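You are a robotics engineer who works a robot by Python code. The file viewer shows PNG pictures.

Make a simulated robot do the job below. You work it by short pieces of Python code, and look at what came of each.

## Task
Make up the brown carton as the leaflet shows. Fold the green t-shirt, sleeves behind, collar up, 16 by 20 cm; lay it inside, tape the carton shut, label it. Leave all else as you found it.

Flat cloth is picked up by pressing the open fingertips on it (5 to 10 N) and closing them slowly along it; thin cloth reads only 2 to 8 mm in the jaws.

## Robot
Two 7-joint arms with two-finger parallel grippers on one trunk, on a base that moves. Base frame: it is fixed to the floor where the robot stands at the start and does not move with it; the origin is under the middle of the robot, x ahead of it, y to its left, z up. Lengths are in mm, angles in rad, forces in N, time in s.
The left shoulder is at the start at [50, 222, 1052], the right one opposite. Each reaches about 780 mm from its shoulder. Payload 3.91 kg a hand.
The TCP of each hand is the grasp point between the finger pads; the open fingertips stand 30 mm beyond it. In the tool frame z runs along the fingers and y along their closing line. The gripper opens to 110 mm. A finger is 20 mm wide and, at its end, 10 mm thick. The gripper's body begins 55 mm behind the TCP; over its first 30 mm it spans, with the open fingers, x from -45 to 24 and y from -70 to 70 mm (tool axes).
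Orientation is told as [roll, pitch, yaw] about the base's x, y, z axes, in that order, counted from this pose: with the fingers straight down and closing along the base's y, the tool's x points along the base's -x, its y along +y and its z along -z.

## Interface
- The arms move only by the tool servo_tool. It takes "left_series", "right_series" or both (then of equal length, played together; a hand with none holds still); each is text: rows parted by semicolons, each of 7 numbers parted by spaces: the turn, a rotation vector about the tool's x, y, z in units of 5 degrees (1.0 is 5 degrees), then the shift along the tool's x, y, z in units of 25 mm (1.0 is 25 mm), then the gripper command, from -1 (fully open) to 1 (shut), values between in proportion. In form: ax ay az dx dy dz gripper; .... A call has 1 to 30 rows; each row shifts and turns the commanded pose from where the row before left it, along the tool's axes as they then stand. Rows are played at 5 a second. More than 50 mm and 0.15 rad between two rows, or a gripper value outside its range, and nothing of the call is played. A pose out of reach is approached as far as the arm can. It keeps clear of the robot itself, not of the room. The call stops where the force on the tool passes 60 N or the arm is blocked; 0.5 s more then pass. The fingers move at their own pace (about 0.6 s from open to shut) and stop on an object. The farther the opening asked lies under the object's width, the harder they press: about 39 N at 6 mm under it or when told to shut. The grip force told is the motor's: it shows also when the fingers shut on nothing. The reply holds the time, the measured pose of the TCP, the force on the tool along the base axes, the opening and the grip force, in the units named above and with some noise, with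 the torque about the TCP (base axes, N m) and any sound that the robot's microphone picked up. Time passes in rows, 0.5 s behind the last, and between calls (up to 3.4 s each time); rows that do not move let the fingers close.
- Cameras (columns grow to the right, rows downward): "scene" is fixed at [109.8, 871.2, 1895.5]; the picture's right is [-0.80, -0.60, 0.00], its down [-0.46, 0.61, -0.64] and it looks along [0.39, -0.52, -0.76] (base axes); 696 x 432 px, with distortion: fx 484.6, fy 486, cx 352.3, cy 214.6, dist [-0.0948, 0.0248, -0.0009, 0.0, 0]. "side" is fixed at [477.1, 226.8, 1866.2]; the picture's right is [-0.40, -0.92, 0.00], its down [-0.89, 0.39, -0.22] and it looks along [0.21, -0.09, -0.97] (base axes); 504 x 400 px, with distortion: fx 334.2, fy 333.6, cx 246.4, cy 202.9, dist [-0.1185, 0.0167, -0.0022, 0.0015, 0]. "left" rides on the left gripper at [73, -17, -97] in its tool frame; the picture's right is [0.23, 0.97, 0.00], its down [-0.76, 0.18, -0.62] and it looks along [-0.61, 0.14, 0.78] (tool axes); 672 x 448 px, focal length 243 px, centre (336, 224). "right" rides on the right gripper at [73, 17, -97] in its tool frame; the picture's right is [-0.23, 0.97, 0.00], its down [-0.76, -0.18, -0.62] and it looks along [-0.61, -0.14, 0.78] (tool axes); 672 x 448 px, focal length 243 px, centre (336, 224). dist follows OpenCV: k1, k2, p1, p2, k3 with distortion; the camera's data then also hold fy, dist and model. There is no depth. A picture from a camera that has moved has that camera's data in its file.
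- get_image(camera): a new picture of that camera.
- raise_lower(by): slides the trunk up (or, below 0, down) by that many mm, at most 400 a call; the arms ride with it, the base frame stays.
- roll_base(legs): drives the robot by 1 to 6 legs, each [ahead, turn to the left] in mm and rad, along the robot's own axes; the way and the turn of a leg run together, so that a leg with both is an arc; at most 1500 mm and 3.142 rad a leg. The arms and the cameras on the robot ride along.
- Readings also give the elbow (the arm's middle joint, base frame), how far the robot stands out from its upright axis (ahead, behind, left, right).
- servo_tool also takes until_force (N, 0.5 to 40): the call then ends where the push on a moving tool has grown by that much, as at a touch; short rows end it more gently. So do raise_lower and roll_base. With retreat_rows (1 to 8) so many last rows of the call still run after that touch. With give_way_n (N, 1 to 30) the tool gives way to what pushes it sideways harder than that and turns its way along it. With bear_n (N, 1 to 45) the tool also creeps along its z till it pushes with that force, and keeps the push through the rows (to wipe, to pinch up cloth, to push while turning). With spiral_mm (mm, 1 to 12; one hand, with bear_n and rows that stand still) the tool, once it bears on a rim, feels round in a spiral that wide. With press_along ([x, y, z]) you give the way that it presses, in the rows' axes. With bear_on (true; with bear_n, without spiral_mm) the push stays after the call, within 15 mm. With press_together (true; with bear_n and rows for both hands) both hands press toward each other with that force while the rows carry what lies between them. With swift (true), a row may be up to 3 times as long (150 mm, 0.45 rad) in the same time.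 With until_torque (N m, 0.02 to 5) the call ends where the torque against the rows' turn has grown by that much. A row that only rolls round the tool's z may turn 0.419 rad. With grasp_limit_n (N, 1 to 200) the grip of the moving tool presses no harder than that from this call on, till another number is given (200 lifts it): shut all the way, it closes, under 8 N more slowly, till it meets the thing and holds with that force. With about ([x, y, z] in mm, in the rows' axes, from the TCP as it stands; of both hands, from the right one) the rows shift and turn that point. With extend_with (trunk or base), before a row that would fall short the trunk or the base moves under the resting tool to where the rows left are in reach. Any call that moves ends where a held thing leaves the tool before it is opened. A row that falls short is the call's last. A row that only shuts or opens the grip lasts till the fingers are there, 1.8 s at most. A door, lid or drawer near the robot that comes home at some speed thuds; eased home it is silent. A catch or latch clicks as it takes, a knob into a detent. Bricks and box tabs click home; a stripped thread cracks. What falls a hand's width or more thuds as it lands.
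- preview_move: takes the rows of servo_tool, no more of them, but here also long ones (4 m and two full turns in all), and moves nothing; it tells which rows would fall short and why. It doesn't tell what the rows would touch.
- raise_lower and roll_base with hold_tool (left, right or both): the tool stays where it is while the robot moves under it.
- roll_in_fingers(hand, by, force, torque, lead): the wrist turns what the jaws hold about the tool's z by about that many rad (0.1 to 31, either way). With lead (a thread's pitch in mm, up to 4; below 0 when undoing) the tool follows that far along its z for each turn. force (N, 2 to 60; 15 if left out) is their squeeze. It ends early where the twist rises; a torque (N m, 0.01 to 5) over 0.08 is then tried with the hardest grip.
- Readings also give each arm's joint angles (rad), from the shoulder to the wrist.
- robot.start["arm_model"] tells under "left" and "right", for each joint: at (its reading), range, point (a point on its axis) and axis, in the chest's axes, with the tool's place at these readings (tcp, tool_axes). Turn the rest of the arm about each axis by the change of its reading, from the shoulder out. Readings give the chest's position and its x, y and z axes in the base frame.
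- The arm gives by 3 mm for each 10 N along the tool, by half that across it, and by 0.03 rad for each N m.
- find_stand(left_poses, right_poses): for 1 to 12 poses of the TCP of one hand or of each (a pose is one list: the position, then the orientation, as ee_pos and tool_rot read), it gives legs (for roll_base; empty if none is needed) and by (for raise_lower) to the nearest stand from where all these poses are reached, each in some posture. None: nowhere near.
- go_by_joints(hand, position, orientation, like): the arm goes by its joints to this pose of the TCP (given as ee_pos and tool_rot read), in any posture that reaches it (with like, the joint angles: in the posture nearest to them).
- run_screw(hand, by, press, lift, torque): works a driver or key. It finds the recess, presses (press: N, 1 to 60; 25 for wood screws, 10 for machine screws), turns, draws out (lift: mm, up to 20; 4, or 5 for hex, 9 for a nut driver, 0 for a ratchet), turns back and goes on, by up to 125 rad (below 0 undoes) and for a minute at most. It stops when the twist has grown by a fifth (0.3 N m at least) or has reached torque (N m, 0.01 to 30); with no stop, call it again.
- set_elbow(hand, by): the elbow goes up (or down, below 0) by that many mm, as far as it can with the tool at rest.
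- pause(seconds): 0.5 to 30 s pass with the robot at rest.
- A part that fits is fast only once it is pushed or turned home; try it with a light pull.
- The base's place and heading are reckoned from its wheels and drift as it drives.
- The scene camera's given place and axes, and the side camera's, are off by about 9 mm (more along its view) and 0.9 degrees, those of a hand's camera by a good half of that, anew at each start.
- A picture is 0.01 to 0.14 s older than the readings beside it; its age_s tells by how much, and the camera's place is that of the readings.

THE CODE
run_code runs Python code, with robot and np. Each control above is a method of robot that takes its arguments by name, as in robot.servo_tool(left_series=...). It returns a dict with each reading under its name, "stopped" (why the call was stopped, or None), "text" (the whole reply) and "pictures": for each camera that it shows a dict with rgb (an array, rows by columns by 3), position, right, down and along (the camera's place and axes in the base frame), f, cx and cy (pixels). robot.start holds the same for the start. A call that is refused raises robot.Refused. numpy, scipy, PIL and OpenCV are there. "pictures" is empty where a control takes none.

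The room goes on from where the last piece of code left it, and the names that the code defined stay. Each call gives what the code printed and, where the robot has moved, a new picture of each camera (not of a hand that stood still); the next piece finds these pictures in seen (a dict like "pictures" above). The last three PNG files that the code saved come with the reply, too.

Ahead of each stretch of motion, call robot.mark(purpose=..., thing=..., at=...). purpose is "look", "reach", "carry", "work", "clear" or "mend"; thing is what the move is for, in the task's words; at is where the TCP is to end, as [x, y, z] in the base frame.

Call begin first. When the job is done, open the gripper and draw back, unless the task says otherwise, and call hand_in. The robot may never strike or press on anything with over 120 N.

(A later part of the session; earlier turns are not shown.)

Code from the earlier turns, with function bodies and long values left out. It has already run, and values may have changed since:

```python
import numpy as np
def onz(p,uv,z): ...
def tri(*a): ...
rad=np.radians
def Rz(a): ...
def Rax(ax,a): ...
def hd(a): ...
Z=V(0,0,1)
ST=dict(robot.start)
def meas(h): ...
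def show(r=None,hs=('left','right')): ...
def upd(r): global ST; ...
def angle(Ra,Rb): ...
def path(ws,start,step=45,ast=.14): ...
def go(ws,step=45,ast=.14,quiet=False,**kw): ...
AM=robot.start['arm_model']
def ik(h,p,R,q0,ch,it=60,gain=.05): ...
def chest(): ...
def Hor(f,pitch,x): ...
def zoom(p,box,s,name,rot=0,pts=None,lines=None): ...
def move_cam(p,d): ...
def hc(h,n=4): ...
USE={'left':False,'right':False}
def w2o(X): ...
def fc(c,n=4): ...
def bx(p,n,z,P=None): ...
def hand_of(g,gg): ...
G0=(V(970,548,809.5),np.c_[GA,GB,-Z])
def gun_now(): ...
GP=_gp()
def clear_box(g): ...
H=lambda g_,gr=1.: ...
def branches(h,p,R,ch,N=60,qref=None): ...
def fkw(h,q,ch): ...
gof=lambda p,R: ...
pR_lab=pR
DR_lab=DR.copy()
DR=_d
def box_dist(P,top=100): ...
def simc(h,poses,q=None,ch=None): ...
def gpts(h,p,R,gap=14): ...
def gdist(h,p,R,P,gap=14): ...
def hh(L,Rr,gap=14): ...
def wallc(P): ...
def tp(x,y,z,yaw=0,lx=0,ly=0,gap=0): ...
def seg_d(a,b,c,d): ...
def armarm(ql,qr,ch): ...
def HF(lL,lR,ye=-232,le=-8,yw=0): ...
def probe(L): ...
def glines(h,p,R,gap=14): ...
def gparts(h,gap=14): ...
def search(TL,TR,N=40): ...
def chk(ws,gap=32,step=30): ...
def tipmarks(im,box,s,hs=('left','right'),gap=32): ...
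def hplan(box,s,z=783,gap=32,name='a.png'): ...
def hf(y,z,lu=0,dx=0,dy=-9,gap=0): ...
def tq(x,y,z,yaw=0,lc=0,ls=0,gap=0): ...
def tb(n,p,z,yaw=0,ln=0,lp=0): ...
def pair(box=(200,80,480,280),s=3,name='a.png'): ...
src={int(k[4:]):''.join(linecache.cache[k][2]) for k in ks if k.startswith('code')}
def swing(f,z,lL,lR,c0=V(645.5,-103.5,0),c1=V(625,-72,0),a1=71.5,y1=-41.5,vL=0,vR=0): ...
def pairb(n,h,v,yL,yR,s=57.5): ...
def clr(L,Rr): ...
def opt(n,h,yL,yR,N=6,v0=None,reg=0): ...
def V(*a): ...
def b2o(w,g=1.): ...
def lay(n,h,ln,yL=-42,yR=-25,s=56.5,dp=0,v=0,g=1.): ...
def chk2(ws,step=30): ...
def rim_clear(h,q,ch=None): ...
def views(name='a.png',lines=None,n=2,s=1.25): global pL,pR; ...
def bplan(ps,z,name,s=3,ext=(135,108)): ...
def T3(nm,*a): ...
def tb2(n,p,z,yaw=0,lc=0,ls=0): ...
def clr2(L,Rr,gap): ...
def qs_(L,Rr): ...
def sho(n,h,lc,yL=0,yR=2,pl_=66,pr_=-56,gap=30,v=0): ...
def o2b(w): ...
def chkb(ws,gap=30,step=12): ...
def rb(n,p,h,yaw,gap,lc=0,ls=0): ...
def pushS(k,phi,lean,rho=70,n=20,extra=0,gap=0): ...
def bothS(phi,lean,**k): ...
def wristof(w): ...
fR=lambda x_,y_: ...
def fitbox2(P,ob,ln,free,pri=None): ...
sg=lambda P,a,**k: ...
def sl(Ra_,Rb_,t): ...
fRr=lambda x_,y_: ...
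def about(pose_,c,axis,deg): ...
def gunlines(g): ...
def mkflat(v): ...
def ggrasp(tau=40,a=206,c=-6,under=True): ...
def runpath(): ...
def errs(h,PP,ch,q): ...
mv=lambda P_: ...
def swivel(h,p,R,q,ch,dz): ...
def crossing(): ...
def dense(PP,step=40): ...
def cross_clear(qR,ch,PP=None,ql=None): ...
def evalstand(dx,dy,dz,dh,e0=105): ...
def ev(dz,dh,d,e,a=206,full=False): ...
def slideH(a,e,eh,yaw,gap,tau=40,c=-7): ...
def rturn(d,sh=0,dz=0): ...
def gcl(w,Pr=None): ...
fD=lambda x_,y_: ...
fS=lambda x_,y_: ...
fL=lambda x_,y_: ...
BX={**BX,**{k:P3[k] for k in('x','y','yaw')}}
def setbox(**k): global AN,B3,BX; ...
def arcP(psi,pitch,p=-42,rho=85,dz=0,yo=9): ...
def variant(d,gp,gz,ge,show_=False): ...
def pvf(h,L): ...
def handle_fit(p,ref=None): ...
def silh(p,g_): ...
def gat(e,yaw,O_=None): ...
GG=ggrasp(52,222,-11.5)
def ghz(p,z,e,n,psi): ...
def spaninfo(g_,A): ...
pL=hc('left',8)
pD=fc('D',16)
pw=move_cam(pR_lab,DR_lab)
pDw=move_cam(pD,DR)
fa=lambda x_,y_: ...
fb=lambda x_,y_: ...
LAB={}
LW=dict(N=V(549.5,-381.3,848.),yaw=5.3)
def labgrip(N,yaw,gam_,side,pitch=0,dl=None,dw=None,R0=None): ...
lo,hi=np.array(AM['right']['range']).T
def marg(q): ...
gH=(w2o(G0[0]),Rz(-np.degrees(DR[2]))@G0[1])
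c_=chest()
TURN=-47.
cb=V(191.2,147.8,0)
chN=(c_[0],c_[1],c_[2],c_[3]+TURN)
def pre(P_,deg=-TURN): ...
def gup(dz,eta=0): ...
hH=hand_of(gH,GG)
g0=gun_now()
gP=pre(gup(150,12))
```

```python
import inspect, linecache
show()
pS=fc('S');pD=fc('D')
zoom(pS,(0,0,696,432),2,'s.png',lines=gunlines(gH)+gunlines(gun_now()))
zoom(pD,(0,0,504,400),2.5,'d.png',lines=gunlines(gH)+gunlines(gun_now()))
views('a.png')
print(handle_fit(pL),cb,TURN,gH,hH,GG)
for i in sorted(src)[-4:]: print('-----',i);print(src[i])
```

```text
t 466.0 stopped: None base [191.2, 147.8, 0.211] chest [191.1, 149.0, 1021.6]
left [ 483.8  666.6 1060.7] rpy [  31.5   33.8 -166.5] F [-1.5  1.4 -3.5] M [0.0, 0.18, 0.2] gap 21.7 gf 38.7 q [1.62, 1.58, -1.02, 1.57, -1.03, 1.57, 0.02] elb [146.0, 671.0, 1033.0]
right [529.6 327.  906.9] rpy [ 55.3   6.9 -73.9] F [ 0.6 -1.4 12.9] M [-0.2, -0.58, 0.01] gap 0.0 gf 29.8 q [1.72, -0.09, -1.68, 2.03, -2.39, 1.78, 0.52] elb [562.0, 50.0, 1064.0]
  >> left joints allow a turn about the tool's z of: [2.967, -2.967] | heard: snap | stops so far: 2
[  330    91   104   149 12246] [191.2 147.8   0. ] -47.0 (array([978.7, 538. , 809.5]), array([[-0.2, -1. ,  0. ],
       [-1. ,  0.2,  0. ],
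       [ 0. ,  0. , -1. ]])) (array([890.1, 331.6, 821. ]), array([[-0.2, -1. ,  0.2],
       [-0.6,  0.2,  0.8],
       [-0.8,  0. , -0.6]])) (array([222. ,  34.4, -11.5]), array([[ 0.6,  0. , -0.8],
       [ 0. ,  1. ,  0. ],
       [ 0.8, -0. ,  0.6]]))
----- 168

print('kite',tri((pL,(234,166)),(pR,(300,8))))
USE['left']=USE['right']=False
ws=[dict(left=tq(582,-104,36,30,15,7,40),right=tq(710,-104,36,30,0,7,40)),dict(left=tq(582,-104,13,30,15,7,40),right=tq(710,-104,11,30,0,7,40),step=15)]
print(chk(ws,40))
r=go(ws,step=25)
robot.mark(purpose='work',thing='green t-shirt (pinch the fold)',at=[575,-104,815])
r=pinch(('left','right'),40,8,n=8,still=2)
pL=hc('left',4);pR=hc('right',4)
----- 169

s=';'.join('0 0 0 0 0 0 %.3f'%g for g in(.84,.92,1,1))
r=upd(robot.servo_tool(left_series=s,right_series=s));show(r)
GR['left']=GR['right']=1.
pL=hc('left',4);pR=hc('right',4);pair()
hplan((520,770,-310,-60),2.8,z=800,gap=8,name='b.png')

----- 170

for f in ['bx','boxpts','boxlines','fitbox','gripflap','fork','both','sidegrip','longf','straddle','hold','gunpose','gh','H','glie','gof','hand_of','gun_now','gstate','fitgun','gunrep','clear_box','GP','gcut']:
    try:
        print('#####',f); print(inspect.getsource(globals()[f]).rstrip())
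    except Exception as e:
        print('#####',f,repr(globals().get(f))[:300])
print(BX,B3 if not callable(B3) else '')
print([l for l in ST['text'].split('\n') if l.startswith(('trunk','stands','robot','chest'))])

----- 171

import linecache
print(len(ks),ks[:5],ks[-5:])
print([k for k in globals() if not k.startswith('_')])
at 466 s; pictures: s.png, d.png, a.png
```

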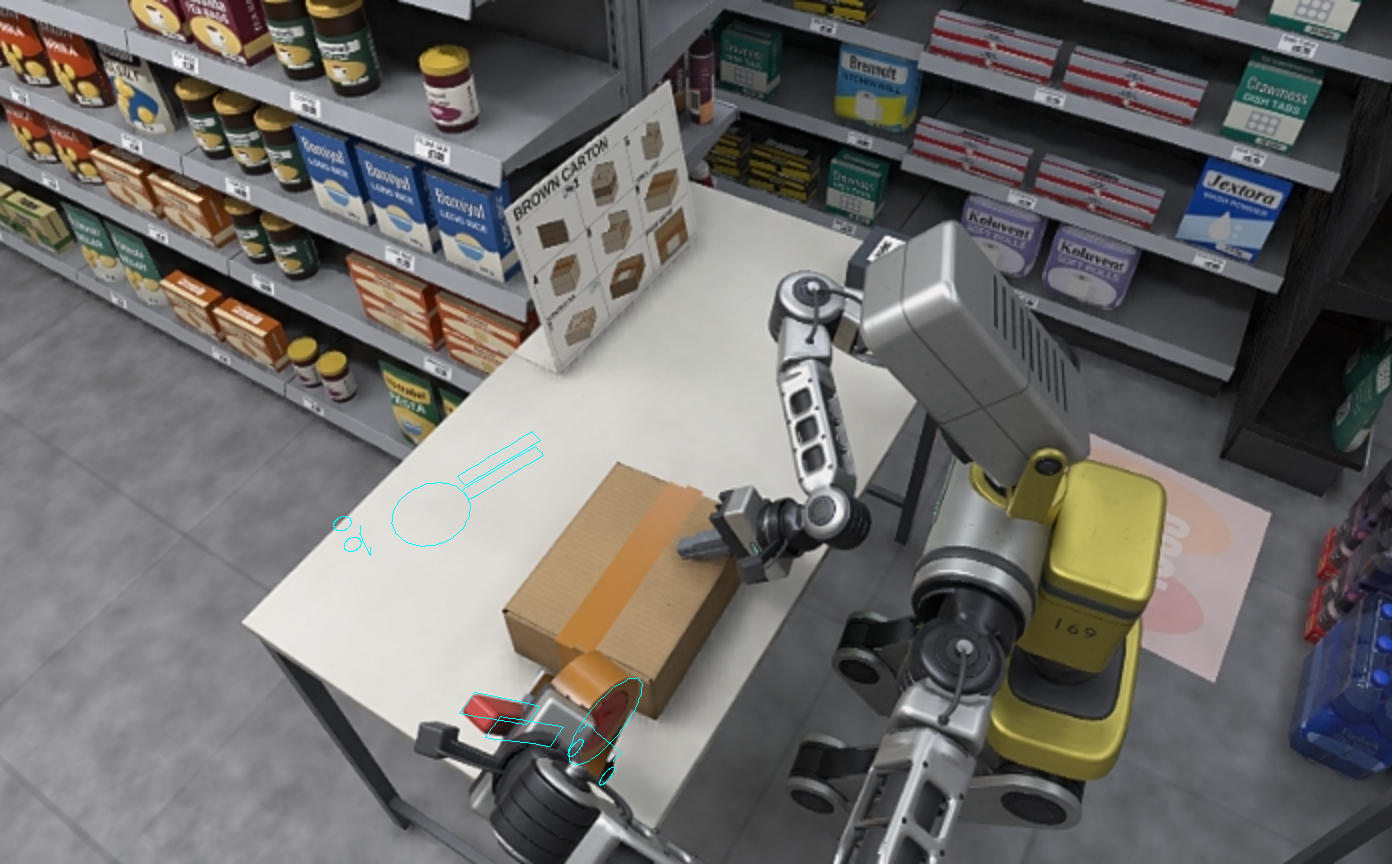

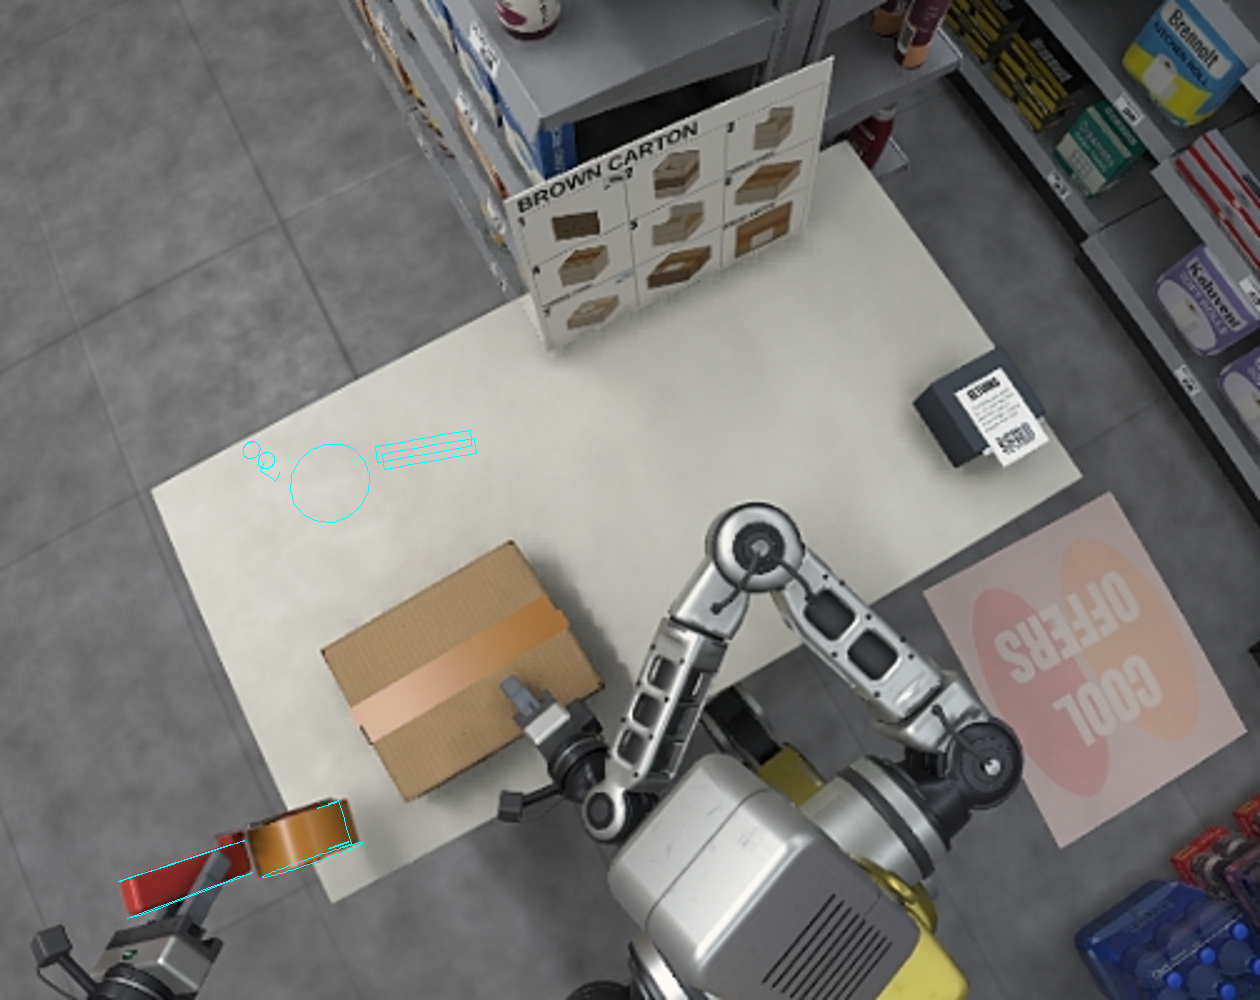

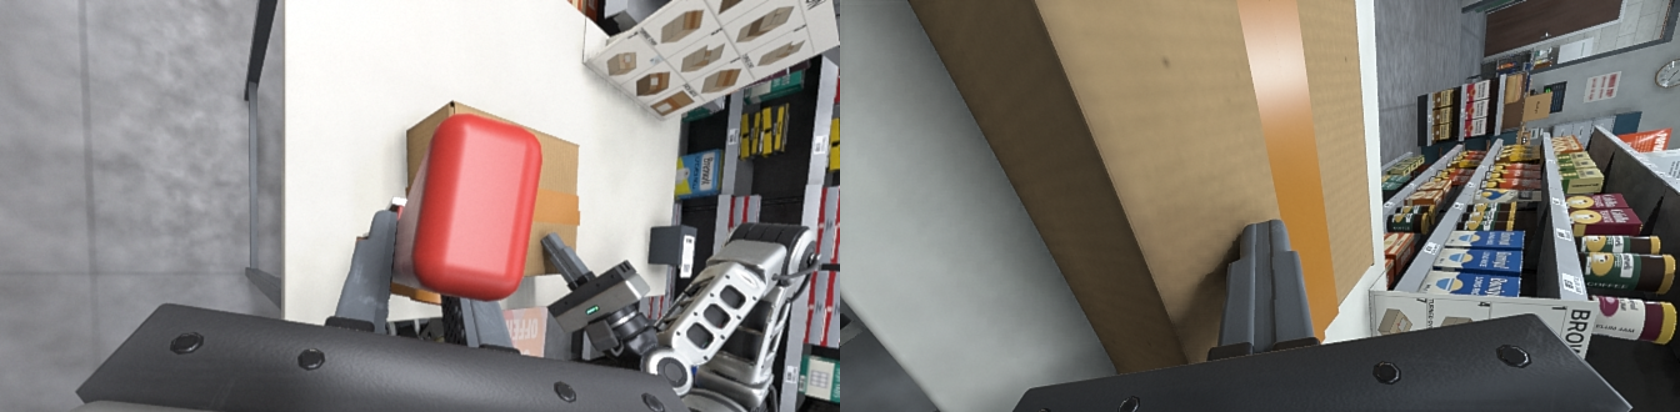

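```python
c_=chest();ch1=(c_[0],c_[1],c_[2]+60,c_[3]);ch2=(c_[0],c_[1],c_[2]+60,c_[3]+TURN)
L0=(meas('left')[0]+60*Z,meas('left')[1]);R0_=(meas('right')[0]+56*Z,meas('right')[1])
qL=np.array(ST['left_joint angles']);qR=np.array(ST['right_joint angles'])
gP=pre(gup(150,12));hP=hand_of(gP,GG)
cur=(*L0,1);q=qL.copy()
for p,R,g in path([{'left':(*hP,1)}],{'left':cur},45,.14)['left']:
    q,e,ea,el=ik('left',p,R,q,ch1,14);g_=gof(p,R);P=GP@g_[1].T+g_[0]
    print(p.round(),'err %.1f'%max(e,ea),np.round(q,2).tolist(),'box',round(clear_box(g_)),'zmin',round(P[:,2].min()),'ymax',round(P[:,1].max()),'elb',el.round())
# turn
for t in np.linspace(0,1,7):
    g_=pre(gP,TURN*t);ch=(c_[0],c_[1],c_[2]+60,c_[3]+TURN*t);x_,S_,P_=fkw('left',q,ch);tt=np.linspace(0,1,12)[:,None]
    print('turn',round(TURN*t),'gun-box',round(clear_box(g_)),'arm-box',round(min(box_dist(P_[1]+(P_[3]-P_[1])*tt,5)-55,box_dist(P_[3]+(P_[5]-P_[3])*tt,5)-48)),'hand-box',round(box_dist(gpts('left',x_,S_,22),5)))
o,qs,els=errs('left',[hand_of(gup(150,12),GG),hand_of(gup(30,3),GG),hH],ch2,q);print(o,np.round(qs[-1],2))
x_,S_,P_=fkw('left',qs[-1],ch2);print('home arm-box',round(min(box_dist(P_[1]+(P_[3]-P_[1])*tt,5)-55,box_dist(P_[3]+(P_[5]-P_[3])*tt,5)-48)),'hand-box',round(box_dist(gpts('left',x_,S_,22),5)),'hand zmin',gpts('left',x_,S_,56)[:,2].min().round())
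# right
Pd=labgrip(w2o(LW['N']),LW['yaw']-np.degrees(DR[2]),0,1,0,15,0);print(Pd)
Ppre=(Pd[0]-110*Pd[1][:,2]+60*Z,Pd[1]);Pb_=pre(Ppre);print('pre',Pb_[0])
q=qR.copy()
for p,R,g in path([{'right':(*Pb_,1)}],{'right':(*R0_,1)},45,.14)['right']:
    q,e,ea,el=ik('right',p,R,q,ch1,14)
    print(p.round(),'err %.1f'%max(e,ea),np.round(q,2).tolist(),'hand-box',round(box_dist(gpts('right',p,R,10),5)),'zmin',gpts('right',p,R,10)[:,2].min().round(),'elb',el.round())
```

```text
[ 487.  676. 1113.] err 0.0 [1.64, 1.49, -1.02, 1.49, -1.11, 1.71, -0.06] box 101 zmin 878 ymax 662 elb [ 170.  674. 1095.]
[ 491.  686. 1105.] err 0.0 [1.69, 1.42, -1.06, 1.41, -1.2, 1.82, -0.16] box 108 zmin 865 ymax 682 elb [ 192.  675. 1099.]
[ 494.  695. 1097.] err 0.0 [1.78, 1.35, -1.16, 1.33, -1.28, 1.91, -0.26] box 119 zmin 856 ymax 708 elb [ 210.  674. 1106.]
[ 498.  705. 1089.] err 0.0 [1.87, 1.3, -1.3, 1.27, -1.34, 1.96, -0.38] box 135 zmin 850 ymax 742 elb [ 225.  671. 1116.]
[ 501.  714. 1081.] err 0.3 [1.97, 1.24, -1.46, 1.22, -1.39, 1.99, -0.5] box 154 zmin 848 ymax 775 elb [ 238.  668. 1128.]
[ 505.  724. 1073.] err 1.1 [2.05, 1.19, -1.62, 1.17, -1.44, 1.99, -0.62] box 176 zmin 849 ymax 808 elb [ 249.  664. 1140.]
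[ 508.  733. 1065.] err 0.1 [2.1, 1.14, -1.75, 1.14, -1.48, 1.99, -0.73] box 198 zmin 853 ymax 842 elb [ 260.  659. 1150.]
[ 512.  743. 1057.] err 0.0 [2.12, 1.09, -1.85, 1.11, -1.54, 1.98, -0.83] box 220 zmin 860 ymax 874 elb [ 271.  655. 1157.]
[ 515.  752. 1049.] err 0.0 [2.12, 1.05, -1.92, 1.1, -1.6, 1.96, -0.92] box 242 zmin 869 ymax 905 elb [ 281.  651. 1161.]
[ 519.  762. 1041.] err 0.0 [2.11, 1.02, -1.97, 1.1, -1.67, 1.94, -1.01] box 263 zmin 881 ymax 934 elb [ 290.  647. 1163.]
[ 522.  771. 1033.] err 0.0 [2.09, 0.99, -2.01, 1.11, -1.76, 1.92, -1.08] box 284 zmin 894 ymax 960 elb [ 298.  644. 1162.]
[ 526.  781. 1025.] err 0.0 [2.06, 0.98, -2.04, 1.12, -1.85, 1.9, -1.14] box 305 zmin 910 ymax 984 elb [ 305.  643. 1158.]
[ 530.  790. 1017.] err 0.0 [2.02, 0.96, -2.06, 1.14, -1.94, 1.88, -1.2] box 325 zmin 926 ymax 1006 elb [ 310.  641. 1154.]
turn 0 gun-box 325 arm-box 263 hand-box 209
turn -8 gun-box 274 arm-box 230 hand-box 167
turn -16 gun-box 214 arm-box 205 hand-box 153
turn -24 gun-box 154 arm-box 190 hand-box 142
turn -31 gun-box 123 arm-box 180 hand-box 151
turn -39 gun-box 134 arm-box 172 hand-box 180
turn -47 gun-box 166 arm-box 167 hand-box 196
[0, 0, 0] [ 1.5  0.8 -2.   1.1 -2.1  1.7 -0.9]
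home arm-box 69 hand-box 103 hand zmin 795.0
(array([ 529.8, -386.3,  848. ]), array([[-0.1,  0. ,  1. ],
       [ 1. , -0. ,  0.1],
       [ 0. ,  1. ,  0. ]]))
pre [744.2 -54.9 908. ]
[551. 289. 957.] err 0.0 [1.89, 0.03, -1.87, 2.19, -2.43, 1.6, 0.66] hand-box 40 zmin 928.0 elb [ 563.   12. 1169.]
[573. 251. 952.] err 0.0 [1.96, 0.17, -2.03, 2.32, -2.59, 1.5, 0.71] hand-box 36 zmin 924.0 elb [ 565.  -31. 1185.]
[594. 212. 946.] err 0.0 [1.94, 0.35, -2.15, 2.41, -2.83, 1.43, 0.68] hand-box 38 zmin 916.0 elb [ 568.  -86. 1175.]
[615. 174. 941.] err 44.0 [1.9, 0.59, -2.24, 2.47, -2.84, 1.32, 0.59] hand-box 63 zmin 906.0 elb [ 560. -154. 1153.]
[637. 136. 935.] err 74.9 [1.65, 0.94, -2.07, 2.49, -2.84, 1.12, 0.3] hand-box 98 zmin 897.0 elb [ 520. -243. 1087.]
[658.  98. 930.] err 70.2 [1.15, 1.2, -1.58, 2.44, -2.84, 0.8, 0.06] hand-box 135 zmin 888.0 elb [ 456. -298. 1030.]
[680.  60. 924.] err 35.2 [0.37, 1.23, -0.75, 2.31, -2.84, 0.44, -0.23] hand-box 174 zmin 879.0 elb [ 397. -317.  983.]
[701.  22. 919.] err 0.0 [0.03, 1.15, -0.33, 2.13, -2.63, 0.11, -0.97] hand-box 213 zmin 870.0 elb [ 365. -316.  955.]
[723. -17. 913.] err 0.0 [0.25, 1.34, -0.66, 1.95, -2.37, -0.24, -1.13] hand-box 252 zmin 862.0 elb [ 381. -331. 1008.]
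[744. -55. 908.] err 0.0 [0.6, 1.38, -1.06, 1.74, -2.52, -0.51, -0.94] hand-box 291 zmin 854.0 elb [ 395. -330. 1027.]
at 466 s; pictures: none, as the robot has not moved
```

```python
for zc in(1022,1082):
    ch=(191,149,zc,12.1+TURN)
    for nm,P_ in(('pre',(Pd[0]-90*Pd[1][:,2],Pd[1])),('grip',Pd)):
        S=branches('right',*P_,ch,30)
        print(zc,nm,[(np.round(q,1).tolist(),el.round().tolist(),round(marg(q),2)) for q,el in S if el[2]>900][:6])
    Pb=labgrip(bx(-59,-51,22),BX['yaw']+90,0,1,13,15,0)
    for hd_ in(-35,-10,10):
        S=branches('right',*Pb,(191,149,zc,hd_),24)
        print(zc,'box',hd_,[(np.round(q,1).tolist(),el.round().tolist(),round(marg(q),2)) for q,el in S if el[2]>900][:4])
```

```text
1022 pre [([-1.1, 2.2, 0.1, 1.7, 1.5, 1.0, 1.8], [99.0, -353.0, 1087.0], np.float64(0.08)), ([1.3, 1.3, -1.8, 1.7, 0.9, 0.6, 2.0], [10.0, -343.0, 993.0], np.float64(0.73)), ([0.9, 1.3, -1.3, 1.7, -2.4, -0.5, -1.0], [-1.0, -335.0, 968.0], np.float64(0.43)), ([1.4, 1.3, -2.0, 1.7, -2.2, -0.6, -1.2], [13.0, -345.0, 1000.0], np.float64(0.6)), ([0.9, 1.3, -1.3, 1.7, 0.7, 0.5, 2.1], [-1.0, -335.0, 969.0], np.float64(0.8)), ([0.4, 1.3, -0.7, 1.7, 0.3, 0.4, 2.4], [-12.0, -321.0, 932.0], np.float64(0.57))]
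1022 grip [([0.9, 1.1, -1.2, 1.5, 0.5, 0.3, 2.3], [69.0, -342.0, 926.0], np.float64(0.72)), ([1.1, 1.1, -1.6, 1.5, -2.3, -0.4, -1.1], [78.0, -352.0, 957.0], np.float64(0.61)), ([1.6, 1.0, -2.2, 1.5, -1.8, -0.6, -1.3], [107.0, -360.0, 1012.0], np.float64(0.38)), ([1.8, -0.1, 2.5, 1.5, 2.5, 1.7, 2.2], [354.0, -218.0, 1071.0], np.float64(0.02)), ([1.6, 1.0, -2.1, 1.5, 1.3, 0.6, 1.8], [104.0, -360.0, 1008.0], np.float64(0.42))]
1022 box -35 []
1022 box -10 [([1.8, 0.1, -2.0, 1.7, -2.4, -0.4, -0.7], [490.0, -128.0, 1078.0], np.float64(0.45)), ([1.8, 0.0, -2.1, 1.7, 0.8, 0.4, 2.4], [489.0, -122.0, 1089.0], np.float64(0.44))]
1022 box 10 [([1.7, 0.6, -1.9, 2.0, 0.6, 0.1, 2.4], [561.0, -156.0, 1040.0], np.float64(0.52)), ([1.3, 0.6, -1.5, 2.0, -1.3, 0.3, -2.1], [549.0, -168.0, 956.0], np.float64(0.52)), ([1.8, 0.5, -2.1, 2.0, -2.0, -0.2, -1.2], [561.0, -144.0, 1071.0], np.float64(0.51)), ([1.1, 0.6, -1.2, 2.0, 1.6, -0.5, 1.1], [533.0, -162.0, 902.0], np.float64(0.52))]
1082 pre [([0.2, 1.1, -0.6, 1.6, 0.1, 0.5, 2.5], [-2.0, -300.0, 938.0], np.float64(0.48)), ([1.4, 1.2, -2.1, 1.6, -2.0, -0.8, -1.3], [48.0, -353.0, 1046.0], np.float64(0.43)), ([1.3, 1.2, -2.0, 1.6, 1.0, 0.7, 1.9], [40.0, -350.0, 1037.0], np.float64(0.59)), ([0.6, 1.2, -1.2, 1.6, -2.5, -0.6, -1.1], [12.0, -330.0, 991.0], np.float64(0.37)), ([0.5, 1.2, -1.0, 1.6, 0.5, 0.5, 2.2], [7.0, -323.0, 977.0], np.float64(0.81))]
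1082 grip [([0.6, 0.9, -0.9, 1.4, 0.1, 0.4, 2.5], [76.0, -314.0, 926.0], np.float64(0.5)), ([1.6, -0.1, 2.5, 1.4, 2.6, 1.7, 2.2], [354.0, -226.0, 1077.0], np.float64(0.02)), ([1.1, 1.0, -1.7, 1.4, -2.1, -0.6, -1.2], [102.0, -350.0, 1003.0], np.float64(0.74)), ([1.1, 1.0, -1.7, 1.4, 1.0, 0.6, 1.9], [102.0, -349.0, 1003.0], np.float64(0.83)), ([1.5, -0.2, 2.3, 1.4, -0.2, -1.8, -0.7], [373.0, -186.0, 1038.0], np.float64(0.18)), ([0.9, -0.4, 1.3, 1.4, -2.5, 1.7, 3.0], [337.0, -118.0, 903.0], np.float64(0.02))]
1082 box -35 []
1082 box -10 [([1.7, -0.0, -2.2, 1.6, -2.2, -0.5, -0.9], [497.0, -112.0, 1110.0], np.float64(0.4)), ([1.7, -0.0, -2.2, 1.6, 1.0, 0.5, 2.2], [497.0, -107.0, 1116.0], np.float64(0.38))]
1082 box 10 [([1.6, 0.5, -2.1, 1.9, 1.2, 0.3, 1.8], [568.0, -136.0, 1089.0], np.float64(0.48)), ([1.7, 0.5, -2.1, 1.9, -1.9, -0.3, -1.4], [569.0, -130.0, 1099.0], np.float64(0.43)), ([1.0, 0.6, -1.4, 1.9, -1.4, 0.4, -2.3], [525.0, -165.0, 949.0], np.float64(0.59)), ([1.2, 0.6, -1.5, 1.9, 2.0, -0.2, 0.8], [539.0, -166.0, 980.0], np.float64(0.59))]
at 466 s; pictures: none, as the robot has not moved
```

```python
robot.mark(purpose='carry',thing='tape gun (back to its place)',at=hH[0].round().tolist())
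r=upd(robot.raise_lower(by=60));USE['left']=USE['right']=False;show(r)
print(pvf('left',[(*hP,1.)]))
r=go([dict(left=(*hP,1.))],step=40,ast=.12)
views('a.png');print(handle_fit(pL))
```

```text
t 467.3 stopped: None base [191.2, 147.8, 0.211] chest [191.9, 149.6, 1081.7]
left [ 485.3  667.7 1119.5] rpy [  31.5   33.7 -166.4] F [-0.9  1.8 -3.7] M [0.02, 0.08, 0.07] gap 21.7 gf 39.1 q [1.61, 1.58, -1.02, 1.57, -1.03, 1.57, 0.02] elb [146.0, 671.0, 1093.0]
right [529.4 328.  960. ] rpy [ 54.2   7.  -73.6] F [ 0.2  0.7 -2.1] M [0.04, -0.33, 0.17] gap 0.0 gf 30.4 q [1.71, -0.09, -1.69, 2.03, -2.39, 1.76, 0.52] elb [563.0, 49.0, 1120.0]
  >> stops so far: 2
4 rows: every row is in reach
t 471.1 stopped: None base [191.2, 147.8, 0.211] chest [191.7, 149.7, 1081.5]
left [ 529.5  790.8 1017.4] rpy [  0.  -39.4 122.3] F [-0.8 -0.2 -2.7] M [-0.65, -0.3, -0.14] gap 21.7 gf 39.0 q [2.02, 0.98, -2.04, 1.15, -1.94, 1.88, -1.21] elb [309.0, 643.0, 1153.0]
  >> left joints allow a turn about the tool's z of: [1.745, -4.189] | stops so far: 2
  rows 16 / 16 err {'left': [0.7, 0.6]}
[  317   104   114   148 12993]
at 471 s; pictures: scene, right, left, side, a.png
```

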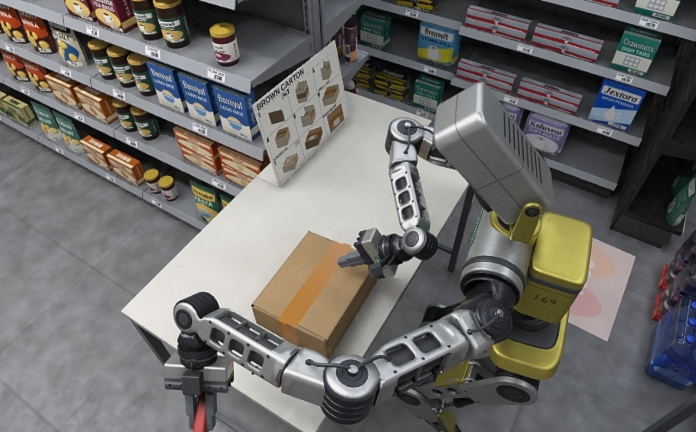

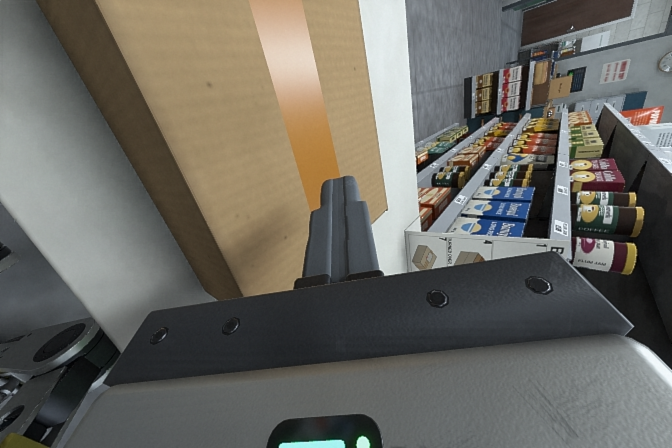

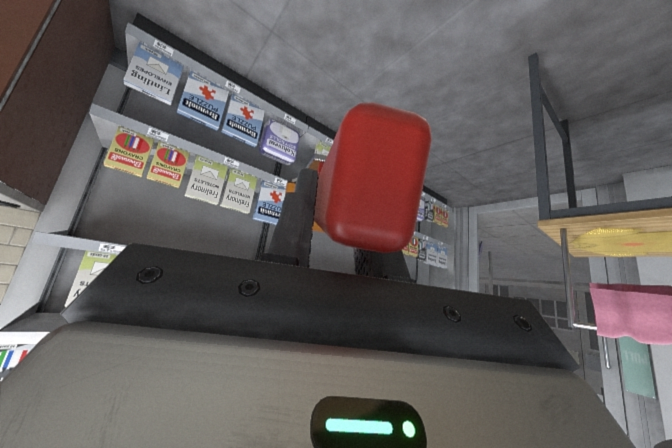

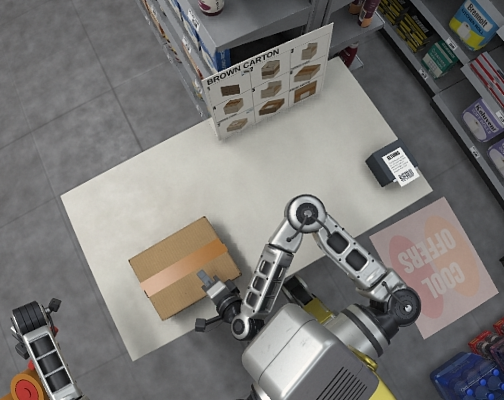

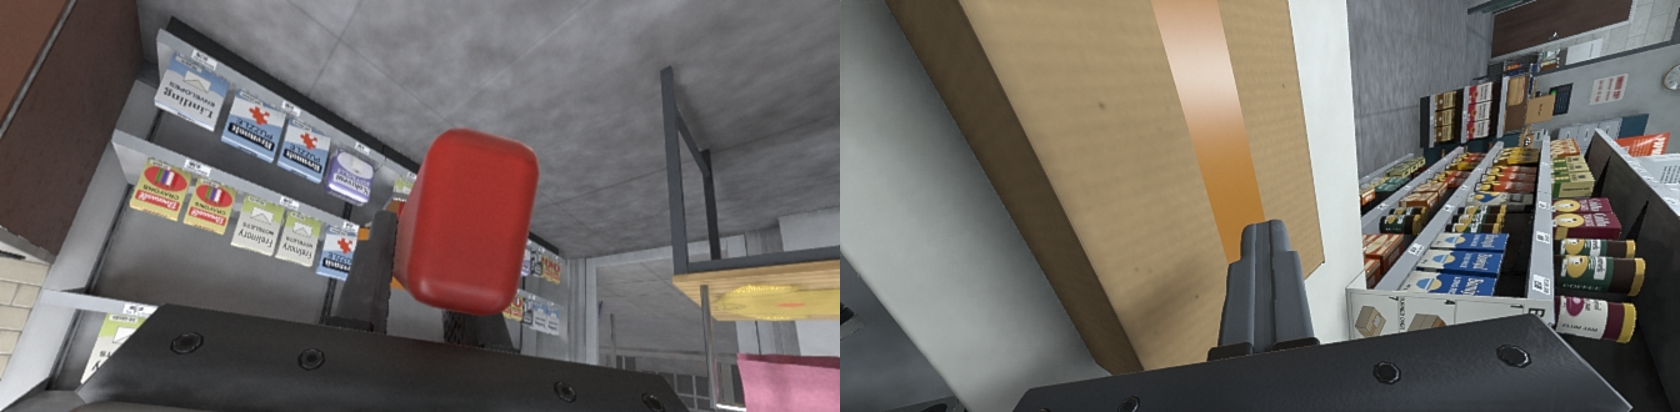

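```python
r=upd(robot.roll_base(legs=[[0,rad(TURN)]]));USE['left']=USE['right']=False;show(r)
pS=fc('S');pD=fc('D');pL=hc('left')
print(handle_fit(pL),gun_now()[0],gup(150,12)[0])
zoom(pS,(100,130,400,380),4,'s.png',lines=gunlines(gH)+gunlines(gun_now()))
zoom(pD,(40,120,260,340),5,'d.png',lines=gunlines(gH)+gunlines(gun_now()))
```

```text
t 473.9 stopped: None base [192.1, 152.8, -0.62] chest [192.0, 149.4, 1081.5]
left [ 891.5  336.3 1017.7] rpy [ -0.2 -40.1  75.2] F [ 1.7 -0.1 -2.9] M [-0.54, 0.55, -0.05] gap 21.7 gf 38.7 q [2.02, 0.97, -2.05, 1.16, -1.95, 1.88, -1.2] elb [634.0, 398.0, 1153.0]
right [552.9  22.7 961.2] rpy [  54.3    6.9 -120.9] F [ 2.3  1.2 -1.9] M [-0.42, -0.03, -0.13] gap 0.0 gf 30.3 q [1.71, -0.09, -1.69, 2.02, -2.38, 1.76, 0.51] elb [370.0, -191.0, 1121.0]
  >> stops so far: 2
[  318   104   112   147 12725] [980.4 534.9 960.8] [978.7 538.  959.5]
at 474 s; pictures: scene, right, left, side, s.png, d.png
```

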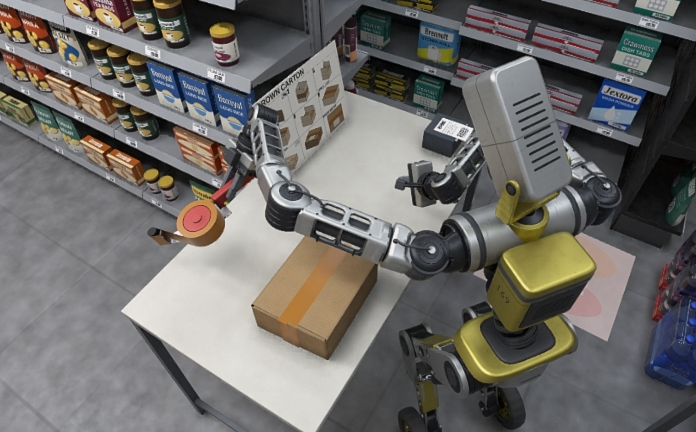

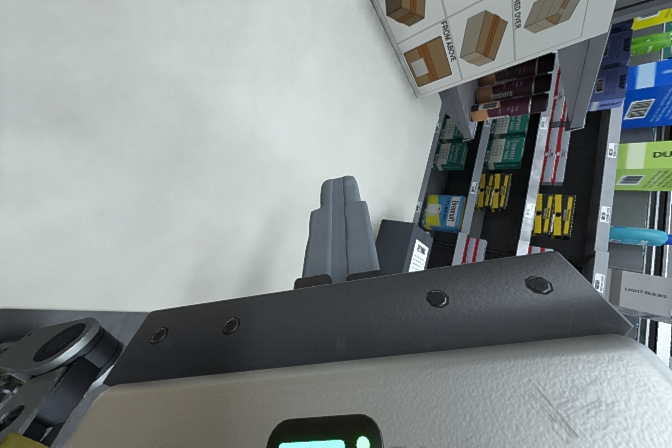

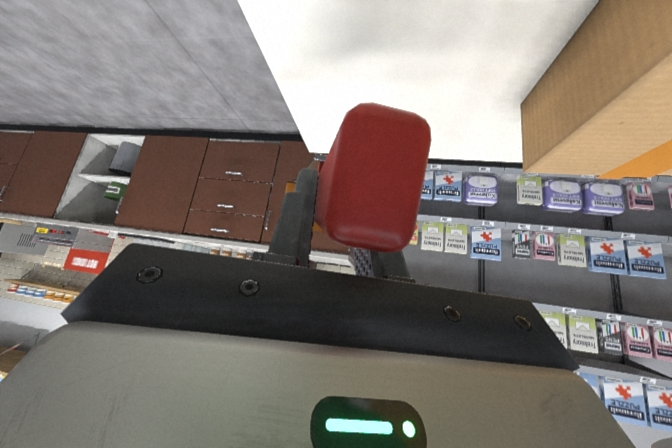

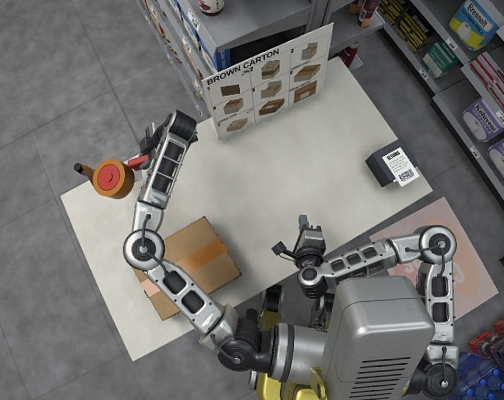

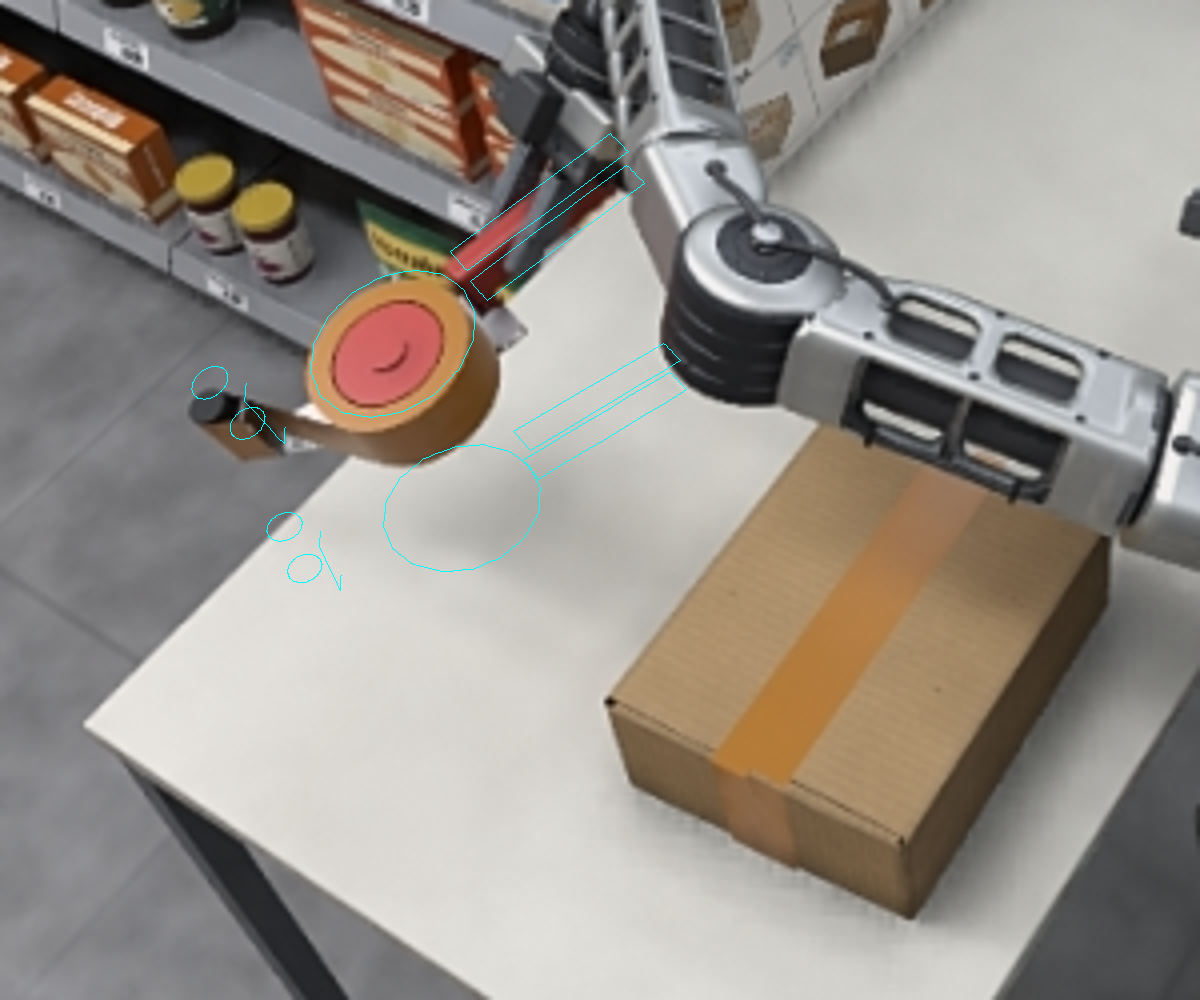

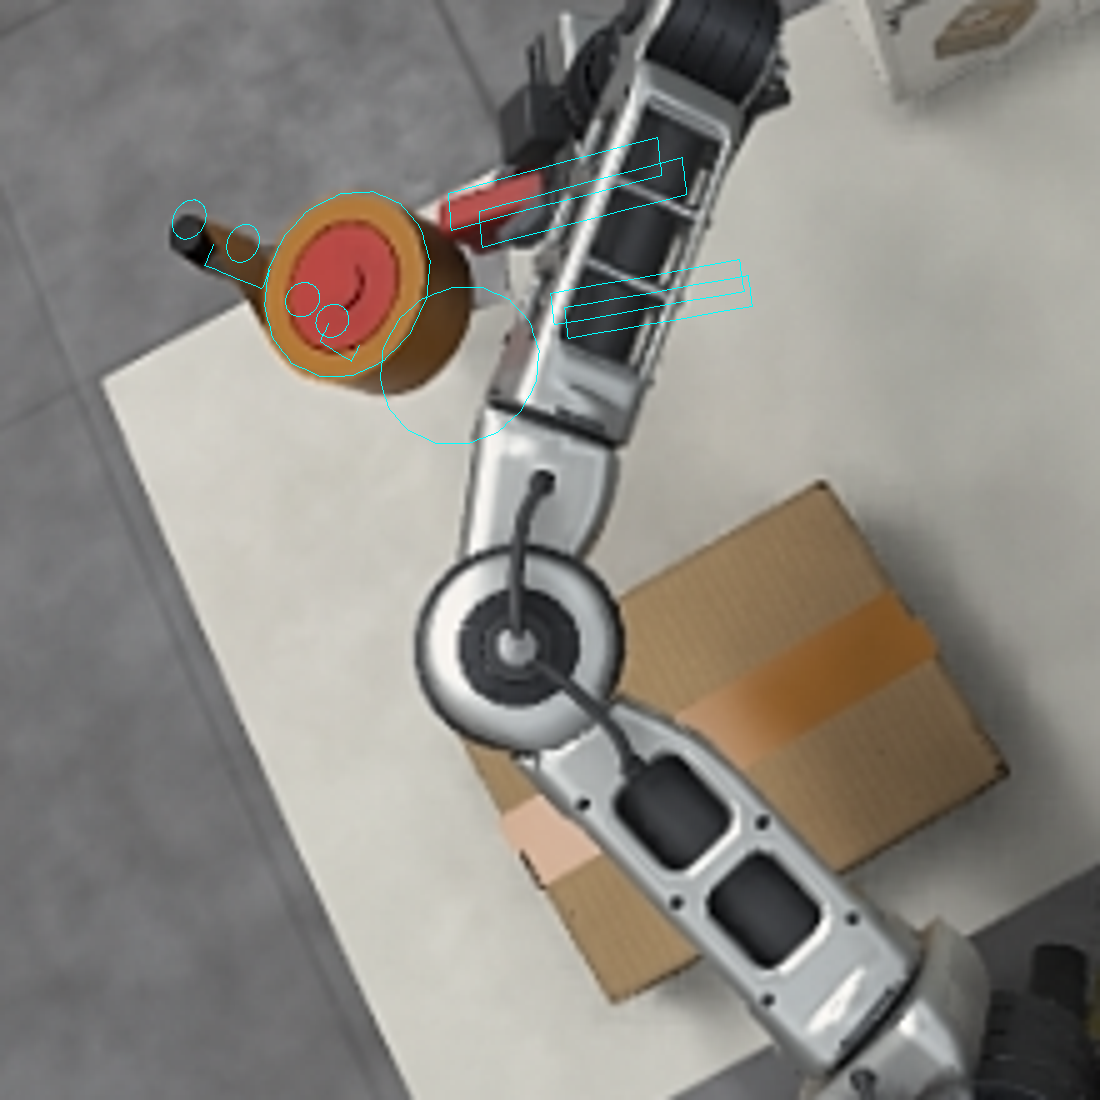

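```python
X,e=tri((pS,(151.25,231.5)),(pD,(77.1,166.1)));g_=gun_now();print('roller top',X,e,'model',g_[0]+g_[1]@V(0,0,-24.5))
print(pvf('left',[H(gup(40,2)),H(gup(0,0))]))
r=go([dict(left=H(gup(70,6)),step=35),dict(left=H(gup(30,1)),step=20)])
USE['left']=True
r=go([dict(left=H(gup(0,0)))],step=5,until_force=9)
pS=fc('S');pD=fc('D');pL=hc('left')
print(handle_fit(pL),gun_now()[0],gH[0])
zoom(pS,(100,130,400,380),4,'s.png',lines=gunlines(gH))
zoom(pD,(40,120,260,340),5,'d.png',lines=gunlines(gH))
```

```text
roller top [982.3 548.5 968.2] [0.5, 0.5] model [981.7 539.8 984.8]
2 rows: every row is in reach
t 476.0 stopped: None base [192.1, 152.8, -0.62] chest [192.0, 149.5, 1081.5]
left [889.7 332.  855.6] rpy [ -0.2 -51.   75.8] F [-0.3 -1.6 -2.5] M [-0.62, 0.35, -0.14] gap 21.7 gf 38.9 q [1.65, 0.88, -2.12, 1.13, -2.04, 1.68, -0.91] elb [652.0, 364.0, 1087.0]
  >> left joints allow a turn about the tool's z of: [2.094, -4.014] | stops so far: 2
  rows 6 / 6 err {'left': [0.9, 0.1]}
t 477.8 stopped: None base [192.1, 152.8, -0.62] chest [191.6, 149.2, 1081.6]
left [889.3 331.1 823.9] rpy [ -0.6 -53.8  76.1] F [ 0.3 -2.6  3.3] M [0.31, 0.06, -0.08] gap 21.7 gf 38.8 q [1.56, 0.83, -2.14, 1.06, -2.05, 1.64, -0.86] elb [655.0, 349.0, 1069.0]
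  >> left joints allow a turn about the tool's z of: [2.094, -4.014] | stops so far: 2
  rows 7 / 7 err {'left': [3.0, 1.8]}
[  317   106   112   140 11452] [977.8 537.8 819.6] [978.7 538.  809.5]
at 478 s; pictures: scene, left, side, s.png, d.png
```

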